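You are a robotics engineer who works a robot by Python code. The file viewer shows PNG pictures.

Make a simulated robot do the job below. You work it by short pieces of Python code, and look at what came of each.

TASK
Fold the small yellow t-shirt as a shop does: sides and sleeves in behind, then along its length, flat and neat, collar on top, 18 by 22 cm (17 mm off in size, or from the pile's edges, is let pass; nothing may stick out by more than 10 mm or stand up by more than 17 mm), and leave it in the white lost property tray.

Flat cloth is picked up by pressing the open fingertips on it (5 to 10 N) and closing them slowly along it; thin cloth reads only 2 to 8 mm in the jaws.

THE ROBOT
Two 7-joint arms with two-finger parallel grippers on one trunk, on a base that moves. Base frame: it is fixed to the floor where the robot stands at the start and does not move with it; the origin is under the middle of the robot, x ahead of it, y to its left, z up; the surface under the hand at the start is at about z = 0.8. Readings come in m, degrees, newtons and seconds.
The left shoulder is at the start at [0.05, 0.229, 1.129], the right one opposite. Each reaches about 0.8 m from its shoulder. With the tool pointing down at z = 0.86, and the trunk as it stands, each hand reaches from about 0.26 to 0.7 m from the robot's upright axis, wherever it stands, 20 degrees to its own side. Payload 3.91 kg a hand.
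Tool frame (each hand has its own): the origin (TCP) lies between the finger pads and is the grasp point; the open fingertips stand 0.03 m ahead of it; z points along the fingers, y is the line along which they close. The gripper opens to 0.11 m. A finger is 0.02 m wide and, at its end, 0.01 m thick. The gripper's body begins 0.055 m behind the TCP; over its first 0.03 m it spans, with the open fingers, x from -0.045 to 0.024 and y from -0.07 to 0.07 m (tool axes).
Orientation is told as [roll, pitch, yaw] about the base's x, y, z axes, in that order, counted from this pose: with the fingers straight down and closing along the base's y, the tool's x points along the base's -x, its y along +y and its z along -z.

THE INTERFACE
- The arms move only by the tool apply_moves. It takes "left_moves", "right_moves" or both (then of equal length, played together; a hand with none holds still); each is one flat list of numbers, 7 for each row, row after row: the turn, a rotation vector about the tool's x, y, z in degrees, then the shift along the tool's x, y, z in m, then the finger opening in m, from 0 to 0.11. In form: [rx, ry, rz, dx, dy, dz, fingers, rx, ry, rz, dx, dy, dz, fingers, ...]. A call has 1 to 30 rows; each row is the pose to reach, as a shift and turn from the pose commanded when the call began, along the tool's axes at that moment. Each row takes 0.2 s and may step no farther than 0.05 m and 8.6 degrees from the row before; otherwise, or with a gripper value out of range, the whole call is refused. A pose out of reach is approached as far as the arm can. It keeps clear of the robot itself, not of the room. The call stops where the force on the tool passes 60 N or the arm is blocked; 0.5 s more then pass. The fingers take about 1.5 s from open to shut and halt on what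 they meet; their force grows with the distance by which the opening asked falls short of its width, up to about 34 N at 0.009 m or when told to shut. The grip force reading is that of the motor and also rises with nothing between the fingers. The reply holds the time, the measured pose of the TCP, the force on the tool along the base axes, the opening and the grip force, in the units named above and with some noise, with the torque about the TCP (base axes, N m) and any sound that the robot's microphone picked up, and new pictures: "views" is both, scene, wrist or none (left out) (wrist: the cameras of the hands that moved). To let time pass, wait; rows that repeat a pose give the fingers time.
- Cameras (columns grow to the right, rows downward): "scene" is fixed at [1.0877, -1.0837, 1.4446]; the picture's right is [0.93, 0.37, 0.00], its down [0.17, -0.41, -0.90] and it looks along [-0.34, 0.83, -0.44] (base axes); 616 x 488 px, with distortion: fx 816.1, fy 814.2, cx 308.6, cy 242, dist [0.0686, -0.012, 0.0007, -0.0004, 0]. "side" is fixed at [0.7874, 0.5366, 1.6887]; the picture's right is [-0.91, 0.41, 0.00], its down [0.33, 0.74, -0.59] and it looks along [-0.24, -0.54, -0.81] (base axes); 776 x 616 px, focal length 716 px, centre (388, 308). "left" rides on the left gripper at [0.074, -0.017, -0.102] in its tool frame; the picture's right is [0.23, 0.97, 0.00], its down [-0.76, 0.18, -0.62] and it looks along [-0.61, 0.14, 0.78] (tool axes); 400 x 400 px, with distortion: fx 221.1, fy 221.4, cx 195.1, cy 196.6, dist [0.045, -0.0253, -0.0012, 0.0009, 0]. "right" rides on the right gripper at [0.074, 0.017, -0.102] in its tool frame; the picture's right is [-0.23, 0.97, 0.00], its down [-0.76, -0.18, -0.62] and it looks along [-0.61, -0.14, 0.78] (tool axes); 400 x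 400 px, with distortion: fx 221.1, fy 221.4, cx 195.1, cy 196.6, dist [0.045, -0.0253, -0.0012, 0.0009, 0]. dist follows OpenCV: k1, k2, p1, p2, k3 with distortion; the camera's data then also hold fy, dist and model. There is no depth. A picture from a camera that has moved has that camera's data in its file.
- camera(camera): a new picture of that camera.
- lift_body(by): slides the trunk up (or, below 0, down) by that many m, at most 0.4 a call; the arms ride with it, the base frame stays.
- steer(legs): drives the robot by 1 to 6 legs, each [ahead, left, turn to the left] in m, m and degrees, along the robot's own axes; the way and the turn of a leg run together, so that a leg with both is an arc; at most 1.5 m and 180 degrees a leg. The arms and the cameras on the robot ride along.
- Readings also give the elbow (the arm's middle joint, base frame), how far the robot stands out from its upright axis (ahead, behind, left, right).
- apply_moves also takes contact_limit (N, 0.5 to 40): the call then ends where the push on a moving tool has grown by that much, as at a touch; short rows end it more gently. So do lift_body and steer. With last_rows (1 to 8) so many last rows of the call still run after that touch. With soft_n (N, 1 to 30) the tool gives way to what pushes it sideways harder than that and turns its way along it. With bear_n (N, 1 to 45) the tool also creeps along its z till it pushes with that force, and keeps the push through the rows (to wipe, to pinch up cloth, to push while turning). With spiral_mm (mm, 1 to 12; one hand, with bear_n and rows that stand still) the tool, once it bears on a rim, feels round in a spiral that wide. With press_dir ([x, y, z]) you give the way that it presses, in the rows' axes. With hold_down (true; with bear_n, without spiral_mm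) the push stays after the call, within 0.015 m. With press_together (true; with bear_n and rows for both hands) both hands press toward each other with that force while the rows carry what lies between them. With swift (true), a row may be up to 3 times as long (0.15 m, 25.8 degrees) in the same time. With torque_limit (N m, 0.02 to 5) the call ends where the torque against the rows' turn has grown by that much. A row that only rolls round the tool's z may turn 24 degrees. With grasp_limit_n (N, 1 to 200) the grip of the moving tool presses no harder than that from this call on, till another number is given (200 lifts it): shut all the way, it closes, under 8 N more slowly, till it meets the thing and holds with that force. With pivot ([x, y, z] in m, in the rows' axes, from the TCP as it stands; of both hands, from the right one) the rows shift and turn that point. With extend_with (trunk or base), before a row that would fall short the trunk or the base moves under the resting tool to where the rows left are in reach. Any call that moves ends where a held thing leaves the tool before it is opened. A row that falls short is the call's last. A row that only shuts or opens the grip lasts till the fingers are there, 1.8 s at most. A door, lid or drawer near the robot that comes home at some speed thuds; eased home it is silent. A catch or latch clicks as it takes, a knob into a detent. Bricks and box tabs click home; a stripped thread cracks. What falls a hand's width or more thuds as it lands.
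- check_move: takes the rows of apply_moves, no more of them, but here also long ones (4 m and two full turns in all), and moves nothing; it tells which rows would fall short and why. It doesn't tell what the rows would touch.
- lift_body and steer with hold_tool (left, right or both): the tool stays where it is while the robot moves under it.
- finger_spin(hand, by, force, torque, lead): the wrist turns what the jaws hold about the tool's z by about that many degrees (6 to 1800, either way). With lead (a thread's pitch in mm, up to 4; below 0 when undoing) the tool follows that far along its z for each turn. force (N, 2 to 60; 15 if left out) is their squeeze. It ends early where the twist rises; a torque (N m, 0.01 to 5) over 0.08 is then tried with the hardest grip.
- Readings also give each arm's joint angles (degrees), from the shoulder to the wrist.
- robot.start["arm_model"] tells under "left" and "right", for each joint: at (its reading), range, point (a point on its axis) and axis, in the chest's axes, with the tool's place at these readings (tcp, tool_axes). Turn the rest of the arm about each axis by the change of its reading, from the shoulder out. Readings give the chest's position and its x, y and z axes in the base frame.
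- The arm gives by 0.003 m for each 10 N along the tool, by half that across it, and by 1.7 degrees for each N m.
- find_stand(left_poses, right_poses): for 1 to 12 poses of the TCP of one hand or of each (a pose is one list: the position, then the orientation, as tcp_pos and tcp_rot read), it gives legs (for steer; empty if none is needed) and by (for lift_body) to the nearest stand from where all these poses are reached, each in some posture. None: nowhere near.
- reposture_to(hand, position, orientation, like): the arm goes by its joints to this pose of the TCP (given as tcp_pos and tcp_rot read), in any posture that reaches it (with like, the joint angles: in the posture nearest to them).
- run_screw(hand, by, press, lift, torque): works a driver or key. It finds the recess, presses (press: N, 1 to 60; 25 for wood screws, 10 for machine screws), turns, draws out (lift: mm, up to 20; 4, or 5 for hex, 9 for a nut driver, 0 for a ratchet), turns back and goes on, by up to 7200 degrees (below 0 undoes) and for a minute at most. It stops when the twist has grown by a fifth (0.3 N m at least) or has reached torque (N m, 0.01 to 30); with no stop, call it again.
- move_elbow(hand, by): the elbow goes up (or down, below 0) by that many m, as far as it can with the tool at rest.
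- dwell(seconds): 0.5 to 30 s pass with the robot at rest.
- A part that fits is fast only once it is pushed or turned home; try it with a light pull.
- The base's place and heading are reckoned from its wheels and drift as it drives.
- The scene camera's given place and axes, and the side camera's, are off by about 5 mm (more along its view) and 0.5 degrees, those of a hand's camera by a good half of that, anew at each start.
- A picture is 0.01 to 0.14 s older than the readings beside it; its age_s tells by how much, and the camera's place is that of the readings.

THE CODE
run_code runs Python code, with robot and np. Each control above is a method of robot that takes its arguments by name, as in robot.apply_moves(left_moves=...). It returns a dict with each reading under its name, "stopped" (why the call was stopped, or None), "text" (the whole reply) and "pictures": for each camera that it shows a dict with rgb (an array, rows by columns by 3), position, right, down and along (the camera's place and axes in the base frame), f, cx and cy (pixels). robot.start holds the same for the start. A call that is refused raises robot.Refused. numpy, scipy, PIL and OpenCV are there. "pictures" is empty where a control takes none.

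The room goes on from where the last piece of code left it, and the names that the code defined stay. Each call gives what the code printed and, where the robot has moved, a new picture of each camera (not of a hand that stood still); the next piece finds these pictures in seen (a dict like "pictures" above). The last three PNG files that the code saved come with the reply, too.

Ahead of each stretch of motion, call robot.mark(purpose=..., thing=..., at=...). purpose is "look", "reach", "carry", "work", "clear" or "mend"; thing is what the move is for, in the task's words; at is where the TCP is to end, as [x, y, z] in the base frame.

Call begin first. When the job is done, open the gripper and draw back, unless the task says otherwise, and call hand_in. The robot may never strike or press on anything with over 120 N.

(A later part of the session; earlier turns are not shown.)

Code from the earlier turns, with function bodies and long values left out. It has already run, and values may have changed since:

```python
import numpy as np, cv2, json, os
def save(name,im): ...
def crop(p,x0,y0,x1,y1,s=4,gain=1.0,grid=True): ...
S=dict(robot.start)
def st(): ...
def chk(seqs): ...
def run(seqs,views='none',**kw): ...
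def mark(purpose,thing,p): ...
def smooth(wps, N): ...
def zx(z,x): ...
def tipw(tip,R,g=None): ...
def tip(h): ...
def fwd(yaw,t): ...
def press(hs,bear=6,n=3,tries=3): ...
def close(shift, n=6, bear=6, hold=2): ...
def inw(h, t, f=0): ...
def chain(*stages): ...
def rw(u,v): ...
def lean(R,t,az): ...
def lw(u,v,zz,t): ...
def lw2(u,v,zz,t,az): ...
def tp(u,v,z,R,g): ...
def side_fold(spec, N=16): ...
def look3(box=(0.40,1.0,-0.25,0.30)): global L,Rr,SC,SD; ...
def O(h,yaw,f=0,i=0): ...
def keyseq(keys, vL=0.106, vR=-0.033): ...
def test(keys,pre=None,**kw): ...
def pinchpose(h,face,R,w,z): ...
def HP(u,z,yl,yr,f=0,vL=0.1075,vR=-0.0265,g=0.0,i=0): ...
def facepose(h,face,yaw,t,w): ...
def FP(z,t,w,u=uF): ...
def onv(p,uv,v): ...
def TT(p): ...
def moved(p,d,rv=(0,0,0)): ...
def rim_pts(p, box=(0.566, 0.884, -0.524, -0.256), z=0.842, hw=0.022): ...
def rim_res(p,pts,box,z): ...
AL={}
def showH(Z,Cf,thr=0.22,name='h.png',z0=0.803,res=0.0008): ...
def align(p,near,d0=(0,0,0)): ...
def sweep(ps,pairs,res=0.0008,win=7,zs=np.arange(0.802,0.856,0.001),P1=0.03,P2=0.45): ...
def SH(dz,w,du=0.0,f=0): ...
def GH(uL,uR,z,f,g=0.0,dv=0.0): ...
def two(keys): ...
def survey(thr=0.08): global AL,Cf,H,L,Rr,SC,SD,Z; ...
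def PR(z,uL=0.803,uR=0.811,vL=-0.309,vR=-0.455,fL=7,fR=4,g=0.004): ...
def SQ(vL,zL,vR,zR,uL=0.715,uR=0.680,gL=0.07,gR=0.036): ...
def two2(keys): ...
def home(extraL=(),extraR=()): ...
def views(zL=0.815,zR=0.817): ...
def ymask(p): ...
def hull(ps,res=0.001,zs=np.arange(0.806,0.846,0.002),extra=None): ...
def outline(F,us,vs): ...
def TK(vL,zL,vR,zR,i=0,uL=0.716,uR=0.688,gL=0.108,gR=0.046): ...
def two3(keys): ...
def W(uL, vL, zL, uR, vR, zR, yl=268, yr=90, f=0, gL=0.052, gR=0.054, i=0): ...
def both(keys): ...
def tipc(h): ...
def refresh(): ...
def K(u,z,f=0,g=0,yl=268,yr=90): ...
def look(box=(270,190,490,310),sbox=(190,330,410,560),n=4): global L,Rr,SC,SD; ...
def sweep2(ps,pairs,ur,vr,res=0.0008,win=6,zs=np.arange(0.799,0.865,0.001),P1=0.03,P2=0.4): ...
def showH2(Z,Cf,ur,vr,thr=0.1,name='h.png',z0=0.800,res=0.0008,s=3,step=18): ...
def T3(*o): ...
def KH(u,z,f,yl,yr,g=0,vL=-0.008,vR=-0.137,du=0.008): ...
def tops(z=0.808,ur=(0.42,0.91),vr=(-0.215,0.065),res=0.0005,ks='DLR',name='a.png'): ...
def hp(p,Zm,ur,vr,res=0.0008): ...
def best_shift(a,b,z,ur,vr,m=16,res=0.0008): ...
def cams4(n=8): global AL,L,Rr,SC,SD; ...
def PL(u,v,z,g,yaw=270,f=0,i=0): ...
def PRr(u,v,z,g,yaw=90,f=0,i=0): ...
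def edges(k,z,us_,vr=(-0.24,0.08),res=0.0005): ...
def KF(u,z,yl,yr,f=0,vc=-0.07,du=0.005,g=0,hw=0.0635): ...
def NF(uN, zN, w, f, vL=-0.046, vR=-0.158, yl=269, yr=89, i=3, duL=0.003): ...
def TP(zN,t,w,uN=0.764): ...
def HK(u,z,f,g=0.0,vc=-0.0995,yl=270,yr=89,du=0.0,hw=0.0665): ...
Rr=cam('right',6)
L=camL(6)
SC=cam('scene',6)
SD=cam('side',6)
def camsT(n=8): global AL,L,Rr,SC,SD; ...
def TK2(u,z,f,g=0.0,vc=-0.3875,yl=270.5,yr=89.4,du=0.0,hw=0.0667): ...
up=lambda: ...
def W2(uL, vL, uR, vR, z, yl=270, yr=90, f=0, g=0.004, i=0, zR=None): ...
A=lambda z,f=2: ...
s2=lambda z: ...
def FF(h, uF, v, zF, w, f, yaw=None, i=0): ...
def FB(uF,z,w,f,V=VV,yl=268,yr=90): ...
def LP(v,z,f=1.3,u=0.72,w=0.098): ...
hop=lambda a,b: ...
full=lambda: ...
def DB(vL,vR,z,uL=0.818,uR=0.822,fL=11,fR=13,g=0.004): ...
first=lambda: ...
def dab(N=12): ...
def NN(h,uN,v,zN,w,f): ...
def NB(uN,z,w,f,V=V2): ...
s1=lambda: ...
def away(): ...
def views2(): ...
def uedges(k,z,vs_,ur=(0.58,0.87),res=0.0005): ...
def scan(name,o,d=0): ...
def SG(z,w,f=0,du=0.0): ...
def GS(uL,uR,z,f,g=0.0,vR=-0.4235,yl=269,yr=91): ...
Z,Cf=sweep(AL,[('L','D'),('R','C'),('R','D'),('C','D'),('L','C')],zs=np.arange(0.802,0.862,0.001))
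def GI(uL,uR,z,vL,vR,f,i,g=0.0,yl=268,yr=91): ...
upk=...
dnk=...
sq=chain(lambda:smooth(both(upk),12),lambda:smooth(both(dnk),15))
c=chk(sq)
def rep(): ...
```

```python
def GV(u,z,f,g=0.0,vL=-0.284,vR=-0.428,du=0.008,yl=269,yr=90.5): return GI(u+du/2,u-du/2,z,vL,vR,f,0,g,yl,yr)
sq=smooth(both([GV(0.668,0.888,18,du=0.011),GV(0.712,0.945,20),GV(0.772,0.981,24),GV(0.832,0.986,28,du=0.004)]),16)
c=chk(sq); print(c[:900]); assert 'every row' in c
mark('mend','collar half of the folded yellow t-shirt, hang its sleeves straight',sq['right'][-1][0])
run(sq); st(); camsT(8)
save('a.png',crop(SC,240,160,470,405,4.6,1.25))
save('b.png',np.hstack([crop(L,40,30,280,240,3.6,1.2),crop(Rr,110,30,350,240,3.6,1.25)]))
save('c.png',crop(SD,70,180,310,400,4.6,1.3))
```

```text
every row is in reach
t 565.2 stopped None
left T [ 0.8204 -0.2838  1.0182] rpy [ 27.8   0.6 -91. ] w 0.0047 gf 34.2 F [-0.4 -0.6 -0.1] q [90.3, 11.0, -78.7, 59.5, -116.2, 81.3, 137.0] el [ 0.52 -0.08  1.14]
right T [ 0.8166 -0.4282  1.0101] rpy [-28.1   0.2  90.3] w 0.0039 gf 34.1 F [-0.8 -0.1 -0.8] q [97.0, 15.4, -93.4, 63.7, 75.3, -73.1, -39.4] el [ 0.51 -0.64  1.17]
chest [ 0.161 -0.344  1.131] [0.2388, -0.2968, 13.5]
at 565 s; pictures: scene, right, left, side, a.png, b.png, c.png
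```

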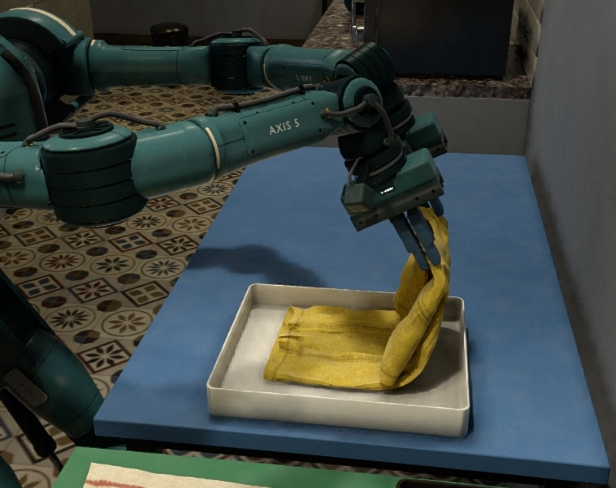

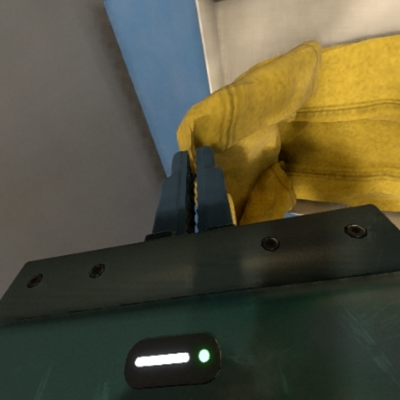

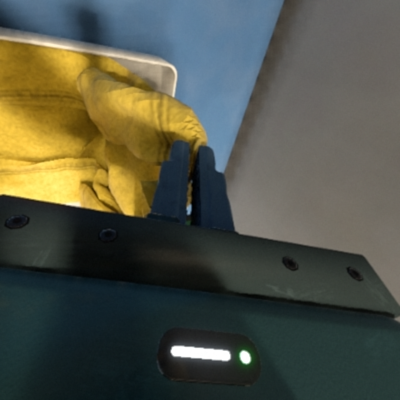

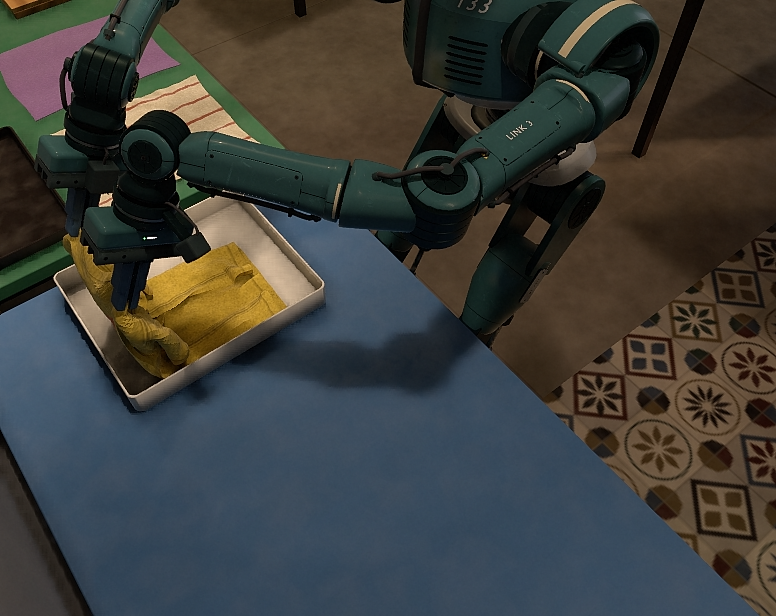

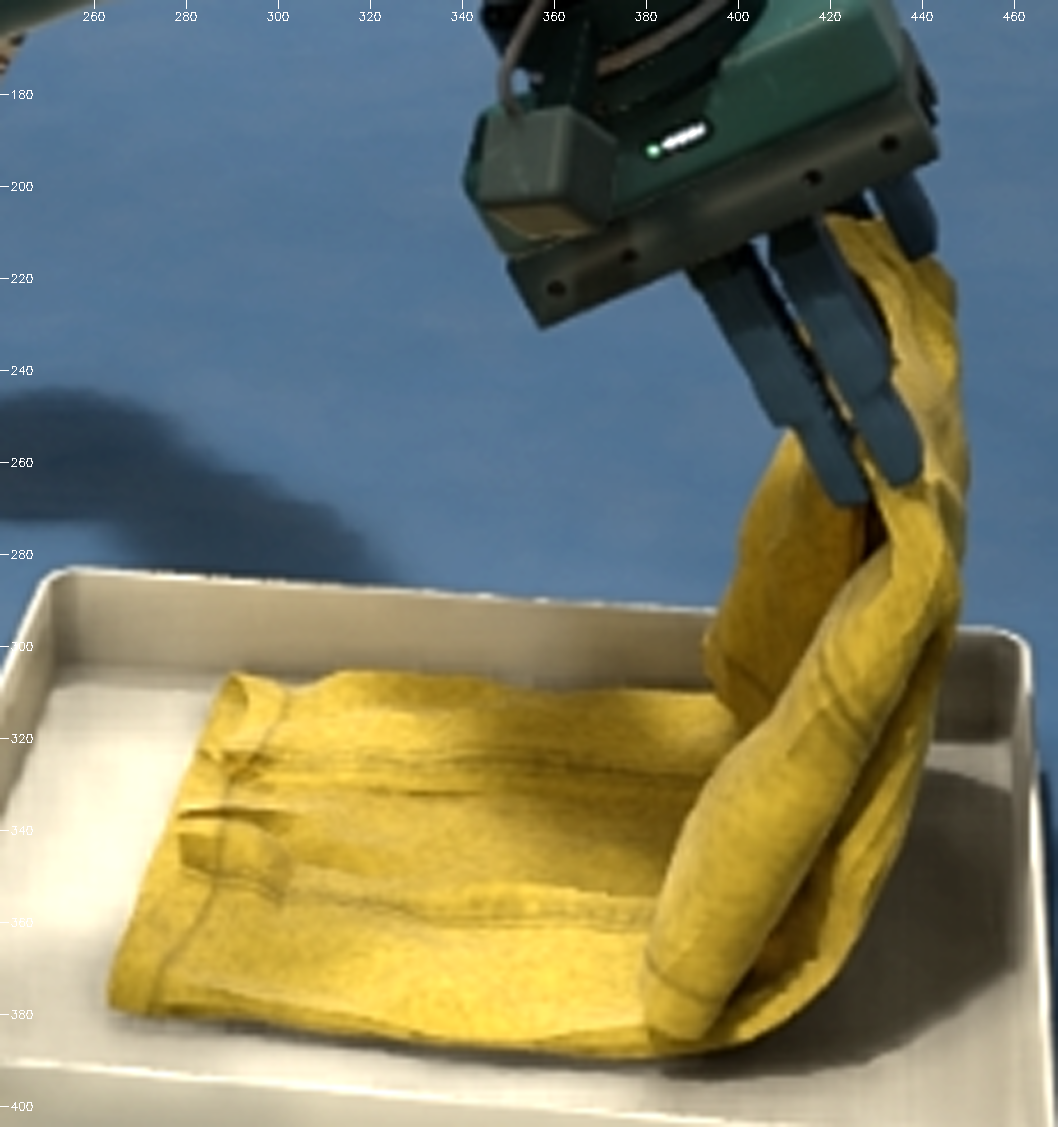

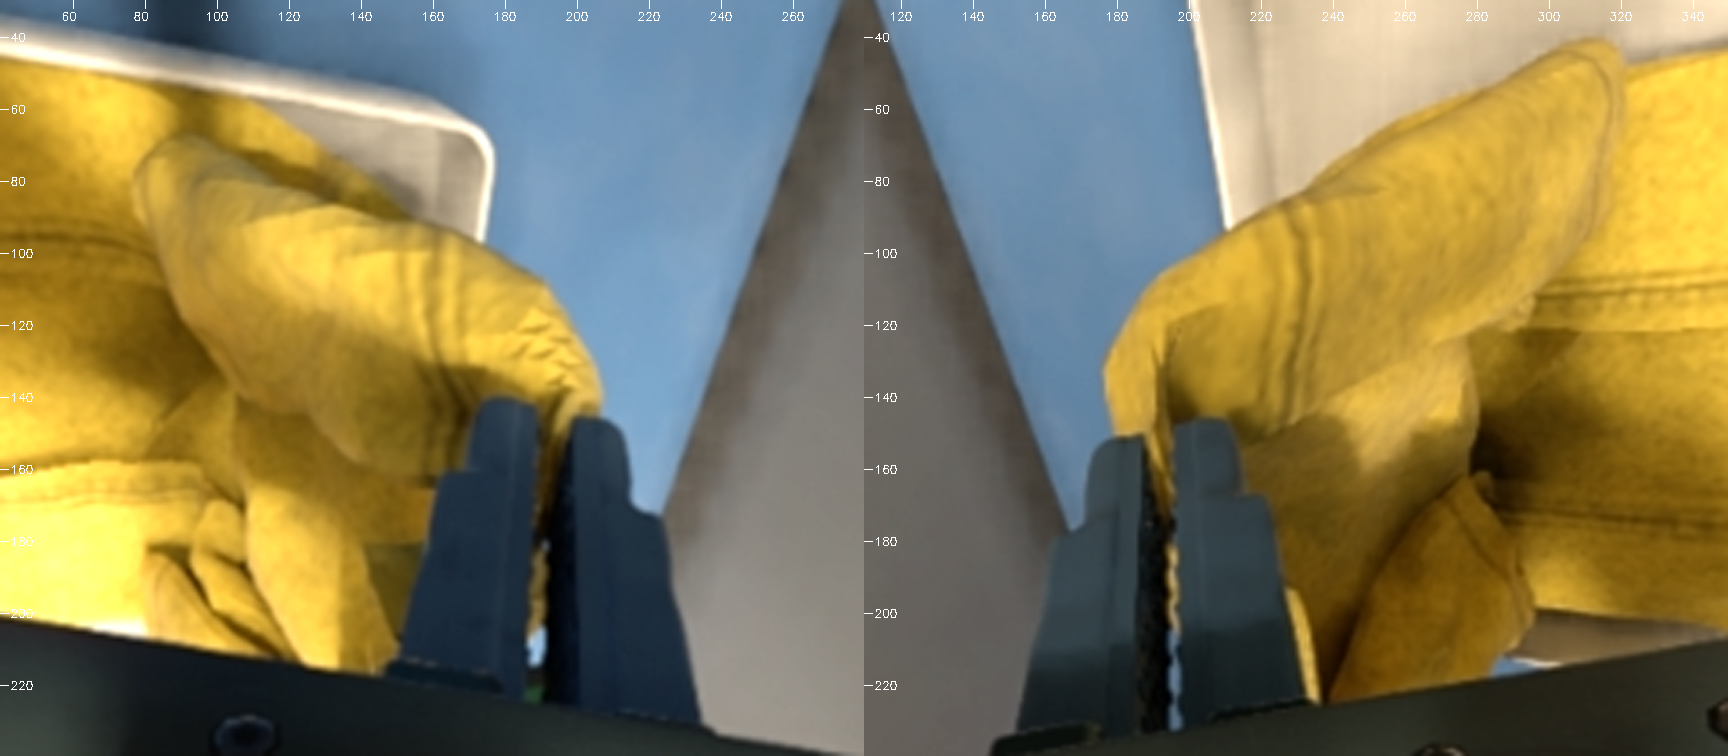

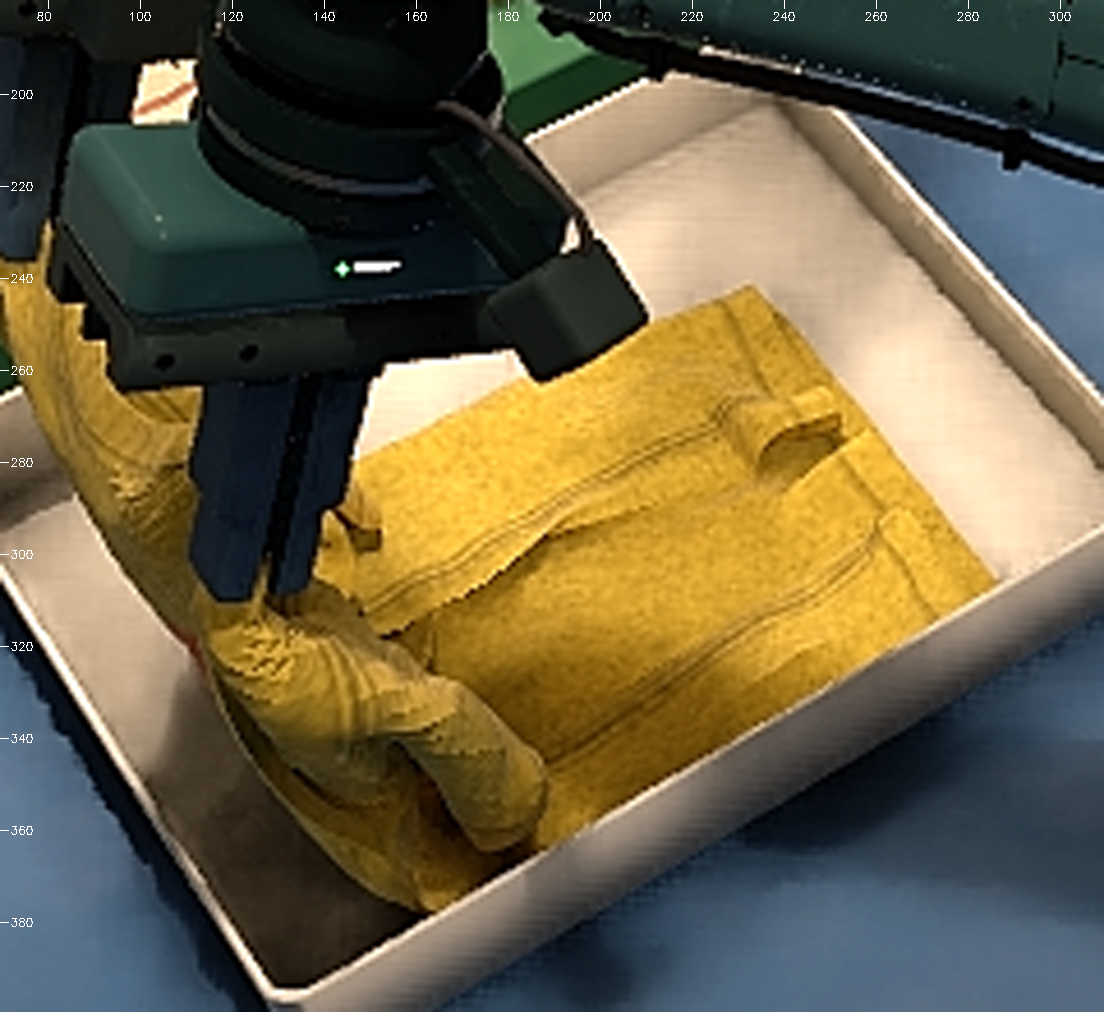

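```python
import inspect
st()
names=['st','pose','tipc','tips','refresh','O','tp','PL','PRr','KF','TK2','HK','NF','TP','FF','FB','NN','NB','DB','LP','GS','GI','GV','both','smooth','chain','chk','run','press','close','dab','away','mark','cam','camL','crop','top','save','camsT','cams4','tops','look','rep','edges','uedges','T3','onz','survey','views2','hull','outline']
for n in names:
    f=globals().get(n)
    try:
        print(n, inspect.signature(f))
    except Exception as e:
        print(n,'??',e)
```

```text
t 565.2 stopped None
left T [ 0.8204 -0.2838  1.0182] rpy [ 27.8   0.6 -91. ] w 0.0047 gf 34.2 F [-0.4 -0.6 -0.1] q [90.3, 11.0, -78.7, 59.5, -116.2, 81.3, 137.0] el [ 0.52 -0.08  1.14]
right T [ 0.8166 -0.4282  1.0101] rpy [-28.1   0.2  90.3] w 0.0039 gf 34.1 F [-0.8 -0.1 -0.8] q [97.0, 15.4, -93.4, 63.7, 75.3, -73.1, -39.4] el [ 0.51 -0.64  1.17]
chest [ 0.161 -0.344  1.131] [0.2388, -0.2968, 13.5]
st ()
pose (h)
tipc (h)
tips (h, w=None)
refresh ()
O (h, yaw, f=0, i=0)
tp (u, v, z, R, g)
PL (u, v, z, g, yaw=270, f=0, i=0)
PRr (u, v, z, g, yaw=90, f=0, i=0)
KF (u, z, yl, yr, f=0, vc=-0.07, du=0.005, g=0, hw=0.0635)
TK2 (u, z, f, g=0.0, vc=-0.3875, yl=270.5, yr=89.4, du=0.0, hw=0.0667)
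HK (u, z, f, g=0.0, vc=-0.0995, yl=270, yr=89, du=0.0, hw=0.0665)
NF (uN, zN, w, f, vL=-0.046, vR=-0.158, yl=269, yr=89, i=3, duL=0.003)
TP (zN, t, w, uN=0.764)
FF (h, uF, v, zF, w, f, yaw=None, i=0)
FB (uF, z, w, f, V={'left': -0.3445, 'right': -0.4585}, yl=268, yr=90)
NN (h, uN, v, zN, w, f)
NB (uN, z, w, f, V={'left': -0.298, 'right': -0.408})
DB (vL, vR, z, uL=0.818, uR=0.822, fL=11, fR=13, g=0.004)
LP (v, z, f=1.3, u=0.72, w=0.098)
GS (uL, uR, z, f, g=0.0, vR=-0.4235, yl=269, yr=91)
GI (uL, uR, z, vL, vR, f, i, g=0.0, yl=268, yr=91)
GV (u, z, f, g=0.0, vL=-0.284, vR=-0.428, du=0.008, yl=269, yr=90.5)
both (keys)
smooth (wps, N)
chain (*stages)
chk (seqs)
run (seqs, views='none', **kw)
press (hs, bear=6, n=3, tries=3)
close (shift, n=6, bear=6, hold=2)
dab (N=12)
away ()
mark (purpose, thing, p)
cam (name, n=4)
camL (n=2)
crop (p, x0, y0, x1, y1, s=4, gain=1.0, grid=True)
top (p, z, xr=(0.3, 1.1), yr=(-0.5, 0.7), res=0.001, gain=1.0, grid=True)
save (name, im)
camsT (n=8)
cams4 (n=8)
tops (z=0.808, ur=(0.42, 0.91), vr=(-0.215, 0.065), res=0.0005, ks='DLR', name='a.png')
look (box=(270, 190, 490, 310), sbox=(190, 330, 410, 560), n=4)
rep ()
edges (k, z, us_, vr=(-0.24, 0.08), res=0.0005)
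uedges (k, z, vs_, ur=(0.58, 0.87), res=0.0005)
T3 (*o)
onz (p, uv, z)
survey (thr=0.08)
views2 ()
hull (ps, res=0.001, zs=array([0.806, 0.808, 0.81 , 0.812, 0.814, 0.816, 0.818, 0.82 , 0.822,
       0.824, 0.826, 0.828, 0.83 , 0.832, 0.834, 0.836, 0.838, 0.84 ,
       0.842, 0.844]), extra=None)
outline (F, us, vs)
at 565 s; pictures: none, as the robot has not moved
```

```python
try:
    views2()
except Exception as e:
    print('err',e)
```

```text
at 565 s; pictures: a.png, b.png
```

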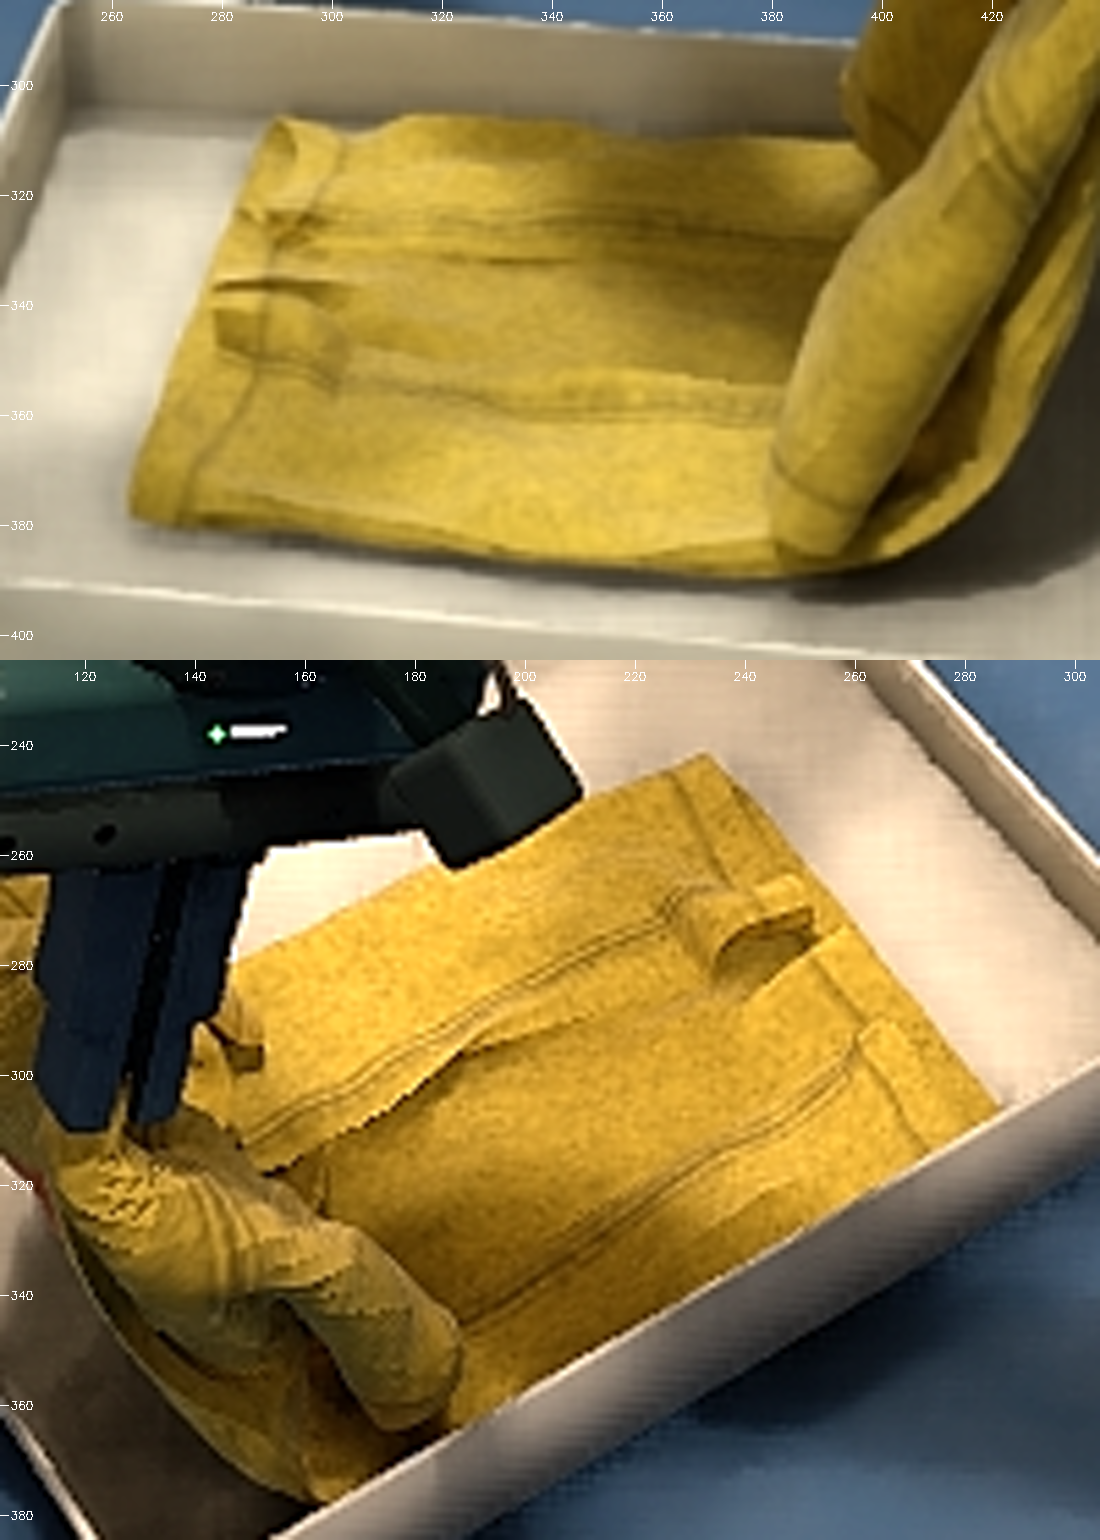

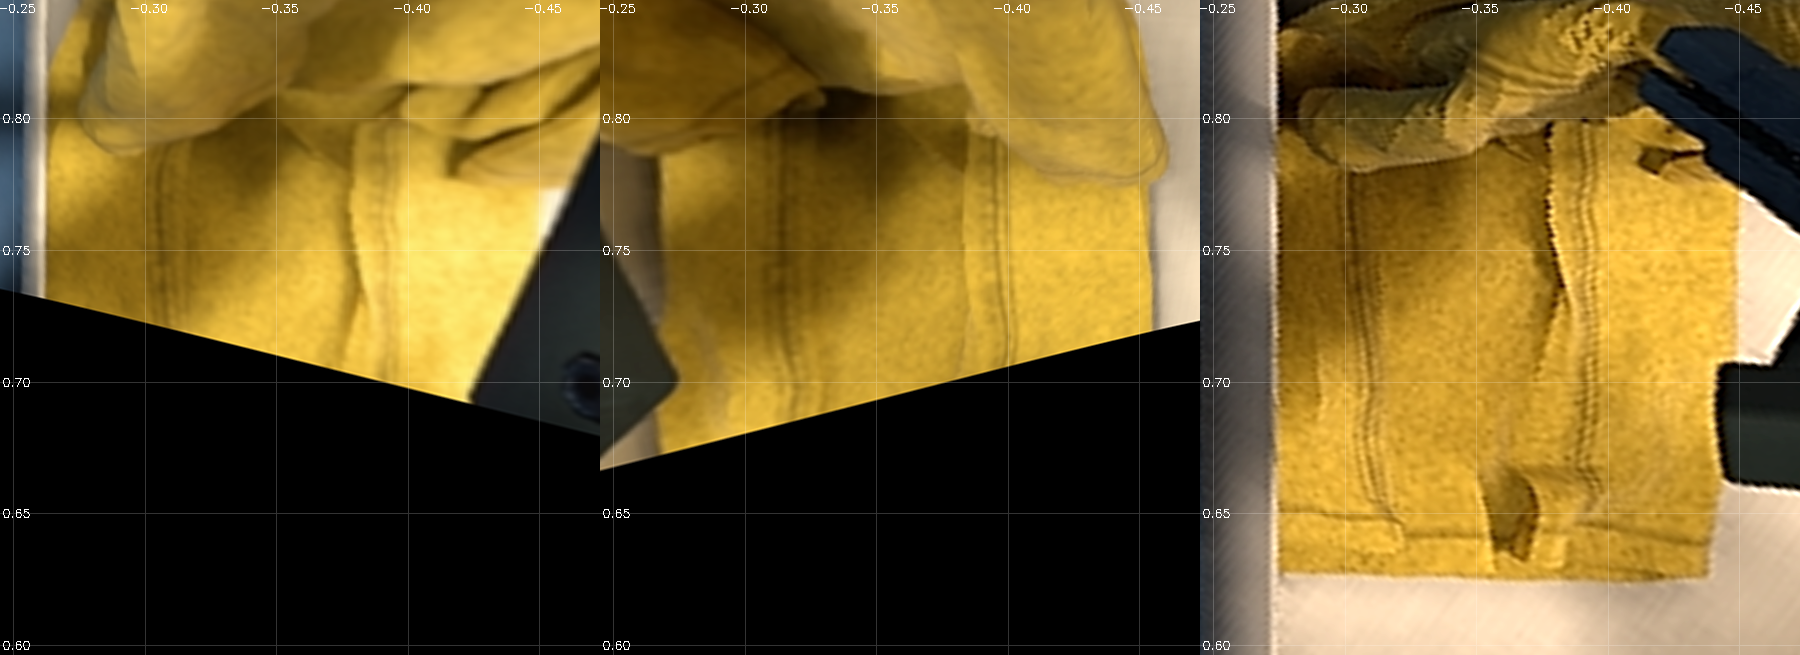

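```python
camsT(6)
save('a.png',np.hstack([cv2.resize(SC['rgb'],None,fx=1.6,fy=1.6,interpolation=cv2.INTER_CUBIC)[:780], cv2.resize(SD['rgb'],None,fx=1.27,fy=1.27,interpolation=cv2.INTER_CUBIC)[:780]]))
save('b.png',np.hstack([cv2.resize(np.clip(p['rgb']*1.2,0,255).astype(np.uint8),None,fx=2.3,fy=2.3,interpolation=cv2.INTER_CUBIC) for p in (L,Rr)]))
save('c.png',crop(SC,330,170,520,410,4.5,1.15))
```

```text
at 565 s; pictures: a.png, b.png, c.png
```

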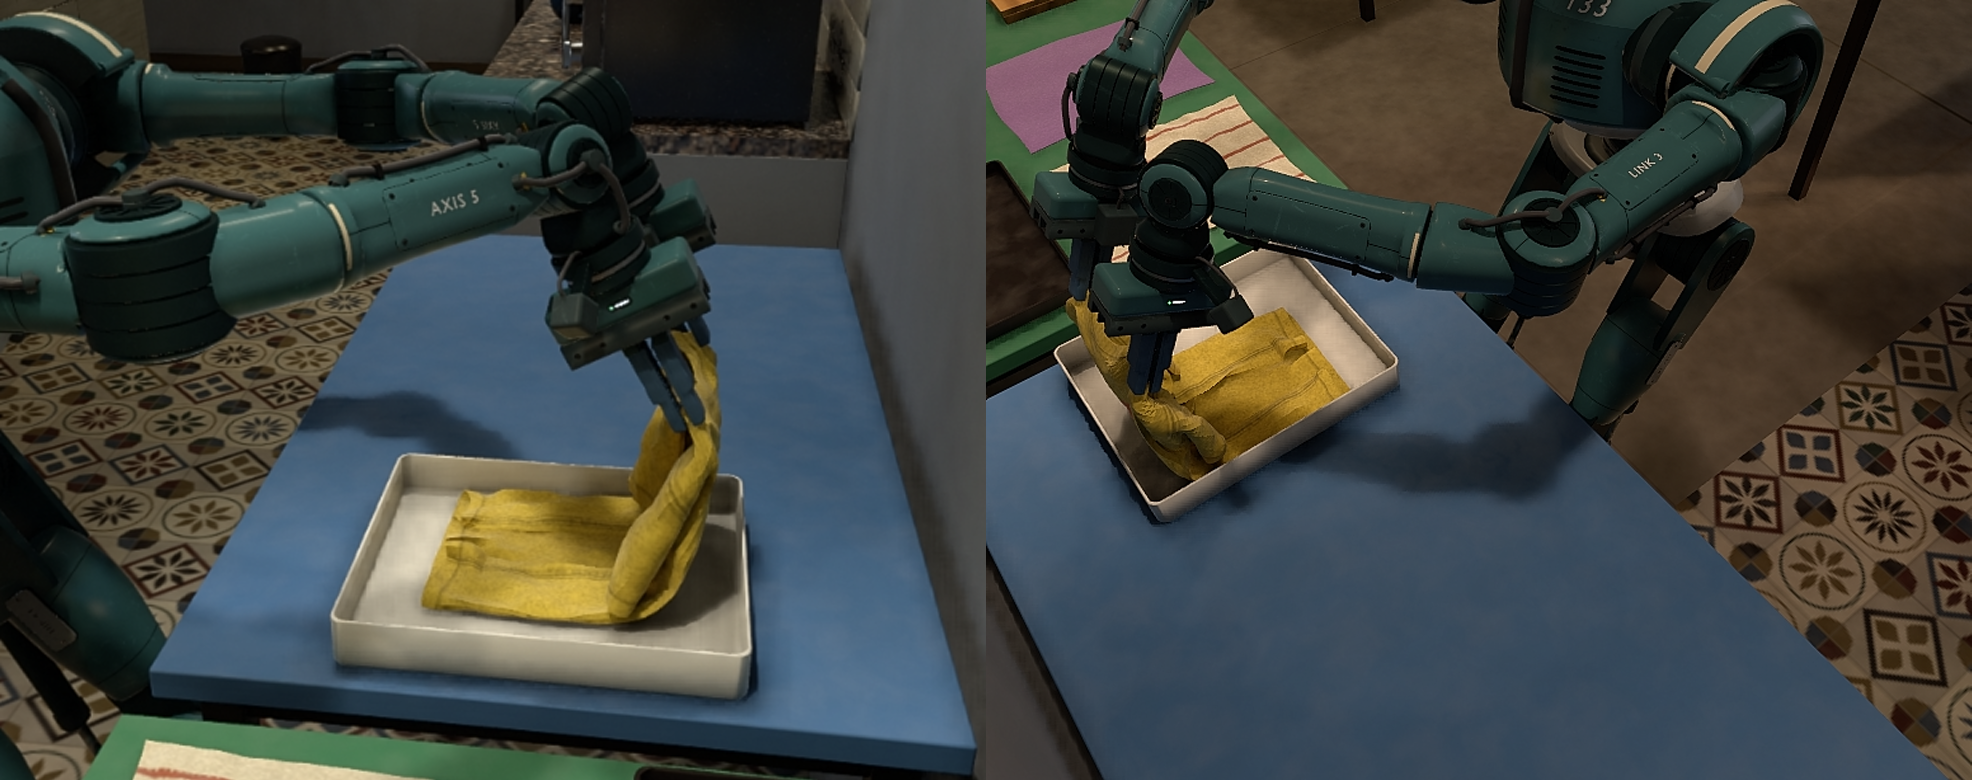

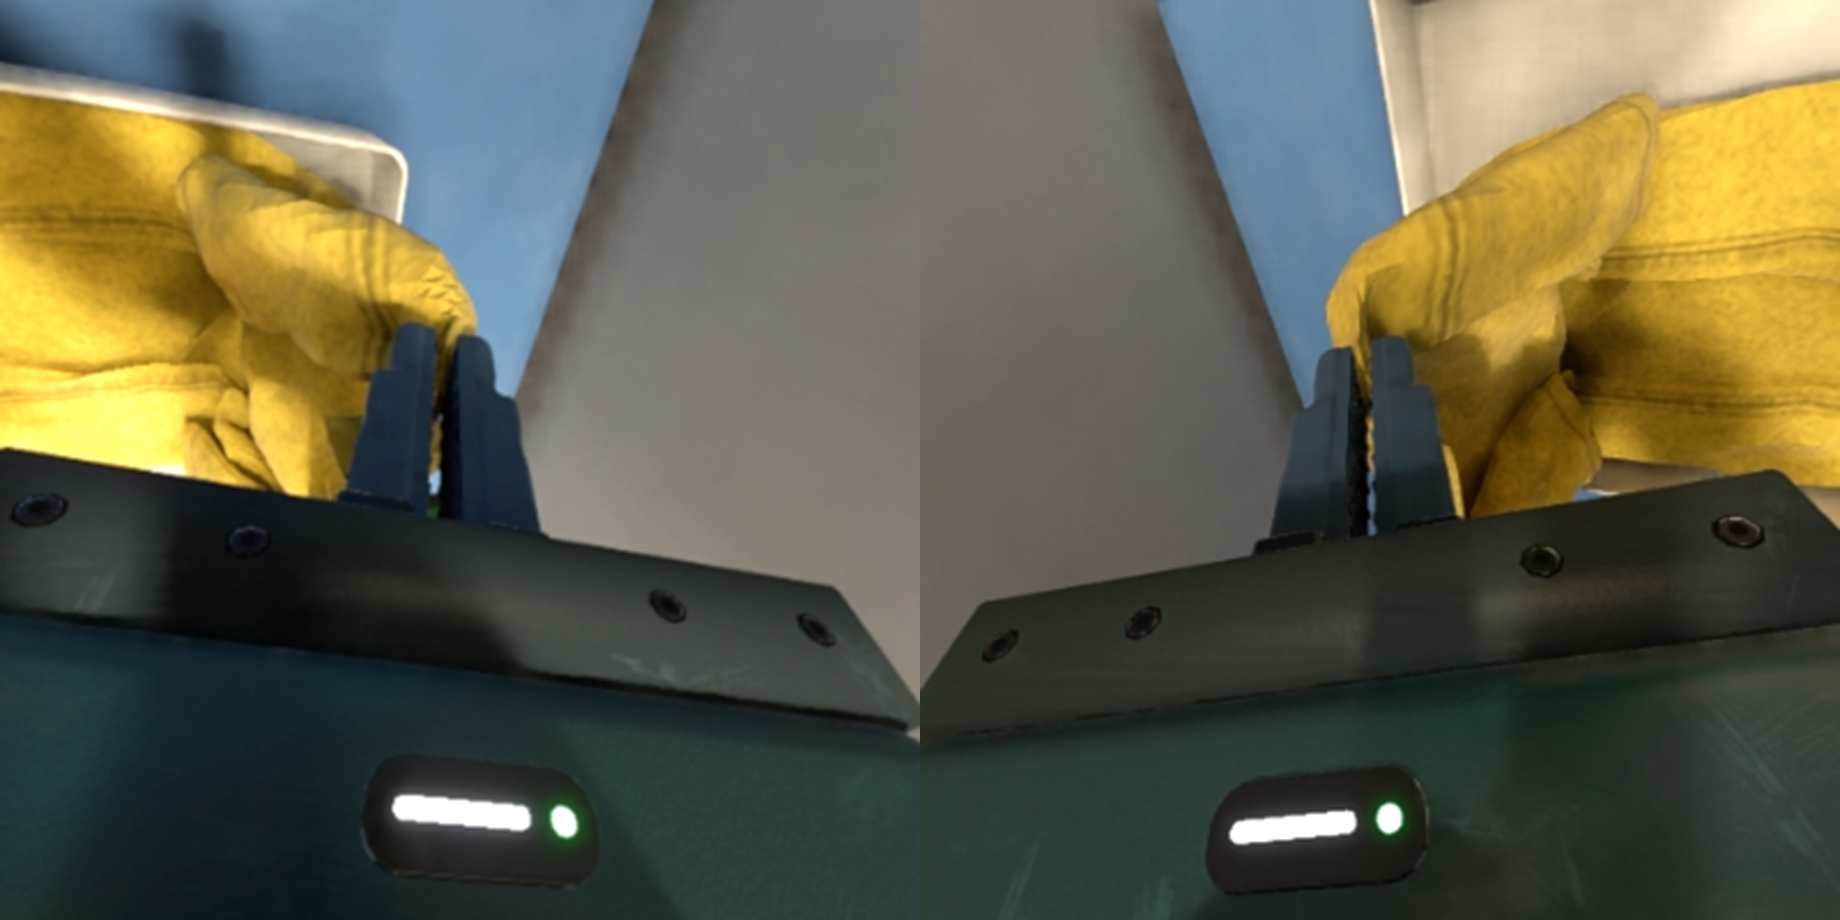

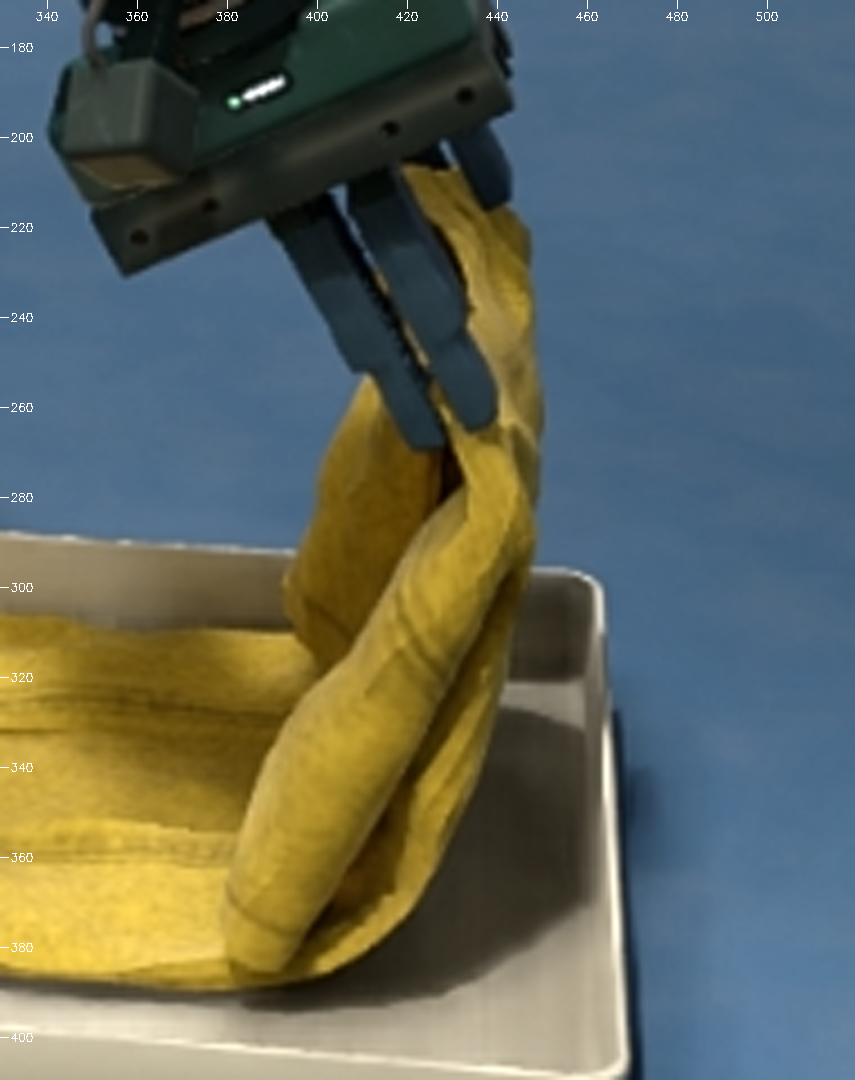

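```python
import linecache
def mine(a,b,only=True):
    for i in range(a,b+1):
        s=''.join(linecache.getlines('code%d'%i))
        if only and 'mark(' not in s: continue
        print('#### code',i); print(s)
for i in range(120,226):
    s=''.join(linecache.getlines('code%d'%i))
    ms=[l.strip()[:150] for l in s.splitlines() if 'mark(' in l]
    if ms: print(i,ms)
```

```text
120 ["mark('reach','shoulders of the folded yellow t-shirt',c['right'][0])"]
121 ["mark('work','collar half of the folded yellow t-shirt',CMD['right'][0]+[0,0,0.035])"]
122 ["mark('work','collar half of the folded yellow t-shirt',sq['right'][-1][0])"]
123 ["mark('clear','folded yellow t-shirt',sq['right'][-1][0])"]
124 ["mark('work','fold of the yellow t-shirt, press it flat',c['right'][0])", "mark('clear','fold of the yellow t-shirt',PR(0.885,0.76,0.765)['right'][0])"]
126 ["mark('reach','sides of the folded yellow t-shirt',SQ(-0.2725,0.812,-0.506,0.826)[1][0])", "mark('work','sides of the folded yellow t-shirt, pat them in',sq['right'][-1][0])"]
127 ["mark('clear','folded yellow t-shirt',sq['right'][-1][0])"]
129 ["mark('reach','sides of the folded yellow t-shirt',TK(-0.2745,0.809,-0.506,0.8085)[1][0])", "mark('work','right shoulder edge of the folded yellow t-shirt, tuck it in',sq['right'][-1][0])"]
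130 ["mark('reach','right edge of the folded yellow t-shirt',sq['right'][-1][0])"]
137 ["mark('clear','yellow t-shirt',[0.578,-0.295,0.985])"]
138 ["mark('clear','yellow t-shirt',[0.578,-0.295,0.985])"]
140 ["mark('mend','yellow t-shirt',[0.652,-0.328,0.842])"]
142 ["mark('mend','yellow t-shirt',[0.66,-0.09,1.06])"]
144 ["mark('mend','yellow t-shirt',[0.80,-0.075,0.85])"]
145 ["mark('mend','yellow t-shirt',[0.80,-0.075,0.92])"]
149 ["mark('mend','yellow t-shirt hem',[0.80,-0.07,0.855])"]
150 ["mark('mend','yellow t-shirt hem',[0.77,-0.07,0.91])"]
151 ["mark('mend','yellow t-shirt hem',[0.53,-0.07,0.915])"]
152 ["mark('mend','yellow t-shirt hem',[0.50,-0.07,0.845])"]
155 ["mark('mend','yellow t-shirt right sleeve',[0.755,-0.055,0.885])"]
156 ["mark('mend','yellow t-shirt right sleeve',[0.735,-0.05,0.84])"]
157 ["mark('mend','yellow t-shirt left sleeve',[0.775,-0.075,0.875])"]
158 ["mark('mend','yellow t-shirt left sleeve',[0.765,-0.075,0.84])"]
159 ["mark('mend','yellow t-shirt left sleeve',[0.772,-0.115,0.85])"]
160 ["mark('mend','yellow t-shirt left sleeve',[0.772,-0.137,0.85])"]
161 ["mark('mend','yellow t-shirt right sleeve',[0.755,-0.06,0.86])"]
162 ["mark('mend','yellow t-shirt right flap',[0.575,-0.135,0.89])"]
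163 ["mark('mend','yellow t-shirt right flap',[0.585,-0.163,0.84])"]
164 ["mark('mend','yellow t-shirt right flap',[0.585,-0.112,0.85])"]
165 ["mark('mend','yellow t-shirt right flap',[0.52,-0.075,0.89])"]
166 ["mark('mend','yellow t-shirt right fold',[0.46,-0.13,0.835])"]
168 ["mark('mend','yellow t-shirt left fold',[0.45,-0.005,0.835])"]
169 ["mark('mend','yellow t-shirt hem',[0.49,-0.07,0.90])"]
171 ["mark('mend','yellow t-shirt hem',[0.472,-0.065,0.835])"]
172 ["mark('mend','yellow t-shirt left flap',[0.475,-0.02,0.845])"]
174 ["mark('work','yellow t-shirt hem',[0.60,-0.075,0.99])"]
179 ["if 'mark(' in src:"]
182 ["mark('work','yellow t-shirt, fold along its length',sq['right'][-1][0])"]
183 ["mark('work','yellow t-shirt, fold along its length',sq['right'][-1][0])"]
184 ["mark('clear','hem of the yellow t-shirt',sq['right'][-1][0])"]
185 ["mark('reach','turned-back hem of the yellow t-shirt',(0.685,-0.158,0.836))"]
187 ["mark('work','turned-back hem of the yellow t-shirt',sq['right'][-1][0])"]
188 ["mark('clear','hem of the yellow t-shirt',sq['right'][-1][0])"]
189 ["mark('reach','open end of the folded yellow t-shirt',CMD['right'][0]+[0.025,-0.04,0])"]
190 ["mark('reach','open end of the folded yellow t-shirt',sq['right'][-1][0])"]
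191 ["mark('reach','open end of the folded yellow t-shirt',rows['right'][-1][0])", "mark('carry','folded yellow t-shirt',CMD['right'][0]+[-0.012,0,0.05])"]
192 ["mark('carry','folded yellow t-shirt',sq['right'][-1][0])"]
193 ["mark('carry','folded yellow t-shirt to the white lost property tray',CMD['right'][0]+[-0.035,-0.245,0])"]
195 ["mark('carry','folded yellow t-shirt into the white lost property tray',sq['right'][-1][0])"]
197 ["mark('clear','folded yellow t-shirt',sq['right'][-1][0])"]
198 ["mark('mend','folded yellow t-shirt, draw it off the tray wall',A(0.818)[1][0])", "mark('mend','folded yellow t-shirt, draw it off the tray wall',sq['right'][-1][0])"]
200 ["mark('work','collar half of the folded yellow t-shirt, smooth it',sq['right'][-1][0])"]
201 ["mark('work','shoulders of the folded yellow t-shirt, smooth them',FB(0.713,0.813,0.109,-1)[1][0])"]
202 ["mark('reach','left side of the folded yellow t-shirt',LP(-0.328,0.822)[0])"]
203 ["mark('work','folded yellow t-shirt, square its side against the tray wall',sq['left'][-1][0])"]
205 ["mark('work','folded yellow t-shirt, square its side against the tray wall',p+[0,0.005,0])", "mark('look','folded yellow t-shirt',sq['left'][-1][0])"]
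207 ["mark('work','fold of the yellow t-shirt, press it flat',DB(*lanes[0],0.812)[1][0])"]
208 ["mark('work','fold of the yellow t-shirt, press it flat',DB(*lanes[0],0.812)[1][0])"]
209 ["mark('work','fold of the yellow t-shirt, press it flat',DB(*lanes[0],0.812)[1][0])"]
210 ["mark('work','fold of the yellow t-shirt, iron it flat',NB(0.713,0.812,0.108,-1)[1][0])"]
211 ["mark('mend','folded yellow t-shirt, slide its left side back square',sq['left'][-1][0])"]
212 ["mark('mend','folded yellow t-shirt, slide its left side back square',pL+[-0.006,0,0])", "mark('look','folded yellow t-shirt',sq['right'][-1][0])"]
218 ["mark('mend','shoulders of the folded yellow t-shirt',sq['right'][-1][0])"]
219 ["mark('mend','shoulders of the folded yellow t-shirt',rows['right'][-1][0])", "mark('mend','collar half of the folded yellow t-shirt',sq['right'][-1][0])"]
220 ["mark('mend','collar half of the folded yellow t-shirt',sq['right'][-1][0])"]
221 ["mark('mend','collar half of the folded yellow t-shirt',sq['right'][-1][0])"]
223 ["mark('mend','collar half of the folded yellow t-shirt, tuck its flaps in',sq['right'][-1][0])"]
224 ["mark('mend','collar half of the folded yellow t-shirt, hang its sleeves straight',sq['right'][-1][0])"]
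at 565 s; pictures: none, as the robot has not moved
```

```python
print(S['text'][:1500])
for (u,z,f) in [(0.70,1.25,28),(0.70,1.25,45),(0.66,1.25,45),(0.66,1.25,60),(0.62,1.25,20),(0.55,1.22,20),(0.46,1.19,0),(0.43,1.18,-15),(0.46,1.19,25),(0.50,1.15,0),(0.55,1.10,0)]:
    t=chk(both([GV(u,z,f,du=0.004)]))
    print((u,z,f),t[:420],'\n')
```

```text
t: 565.2
left_tcp_pos: [0.8644, -0.0799, 1.0182]
left_tcp_rot: [27.8, 0.6, -77.2]
left_force: [-0.2, -0.7, -0.1]
left_torque: [0.05, 0.09, 0.02]
left_grip_width: 0.0047
left_grasp_force: 34.2
left_joint angles: [90.3, 11.0, -78.7, 59.5, -116.2, 81.3, 137.0]
left_elbow: [0.5231, 0.05, 1.1361]
right_tcp_pos: [0.8952, -0.221, 1.0101]
right_tcp_rot: [-28.1, 0.2, 104.1]
right_force: [-0.7, -0.3, -0.8]
right_torque: [0.04, -0.06, 0.02]
right_grip_width: 0.0039
right_grasp_force: 34.1
right_joint angles: [97.0, 15.4, -93.4, 63.7, 75.3, -73.1, -39.4]
right_elbow: [0.649, -0.497, 1.1669]
left joints allow a turn about the tool's z of: [310.0, -40.0]
right joints allow a turn about the tool's z of: [220.0, -130.0]
trunk travel left (down, up): [-0.352, 0.151]
robot x, y, heading: [0.2388, -0.2968, 13.5]
stands out: [0.68, 0.3, 0.34, 0.36]
chest position: [0.2385, -0.2959, 1.1306]
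chest axes: [[0.9721, 0.2346, -0.0001], [-0.2346, 0.9721, 0.0], [0.0001, 0.0001, 1.0]]
(0.7, 1.25, 28) every row is in reach 

(0.7, 1.25, 45) every row is in reach 

(0.66, 1.25, 45) every row is in reach 

(0.66, 1.25, 60) every row is in reach 

(0.62, 1.25, 20) every row is in reach 

(0.55, 1.22, 20) every row is in reach 

(0.46, 1.19, 0) every row is in reach 

(0.43, 1.18, -15) every row is in reach 

(0.46, 1.19, 25) right hand would fall short: row 1 (row 1: the arm would meet the robot's body; short by 0.004 m and 0.0 degrees; the last pose is in reach with the trunk moved by -0.05 m; with extend_with the robot looks for a place from which the rows are in reach) 

(0.5, 1.15, 0) every row is in reach 

(0.55, 1.1, 0) every row is in reach
at 565 s; pictures: scene, side
```

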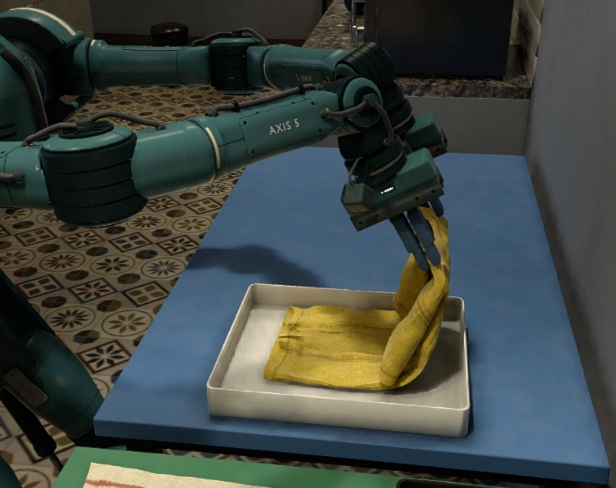

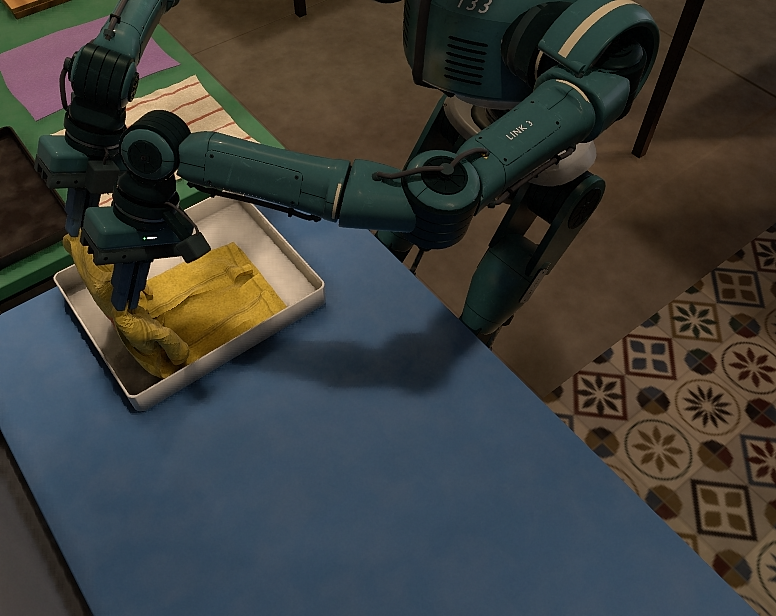

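```python
ks=[GV(0.785,1.035,24,du=0.004),GV(0.72,1.10,18,du=0.003),GV(0.66,1.165,12,du=0.002),GV(0.63,1.21,8,du=0.002),GV(0.615,1.247,6,du=0.002)]
sq=smooth(both(ks),18)
c=chk(sq); print(c[:600]); assert 'every row' in c
mark('mend','yellow t-shirt, lift it out to cross its sleeves again',sq['right'][-1][0])
run(sq); st(); camsT(6)
save('a.png',crop(SC,200,60,440,420,3,1.2))
save('b.png',np.hstack([cv2.resize(np.clip(p['rgb']*1.2,0,255).astype(np.uint8),None,fx=2.2,fy=2.2,interpolation=cv2.INTER_CUBIC) for p in (L,Rr)]))
```

```text
every row is in reach
t 569.2 stopped None
left T [ 0.6133 -0.2836  1.2827] rpy [  5.8   0.1 -91.1] w 0.0043 gf 34.3 F [-0.4 -0.6 -0.4] q [138.0, 12.7, -101.6, 63.7, -52.1, 106.6, 141.6] el [ 0.42 -0.07  1.36]
right T [ 0.6115 -0.4283  1.275 ] rpy [-5.9  0.2 90.2] w 0.0039 gf 33.6 F [-0.8  0.1 -0.8] q [135.0, 17.1, -96.8, 68.3, 123.5, -108.1, -36.1] el [ 0.42 -0.65  1.34]
chest [ 0.161 -0.344  1.131] [0.2388, -0.2968, 13.5]
at 571 s; pictures: scene, right, left, side, a.png, b.png
```

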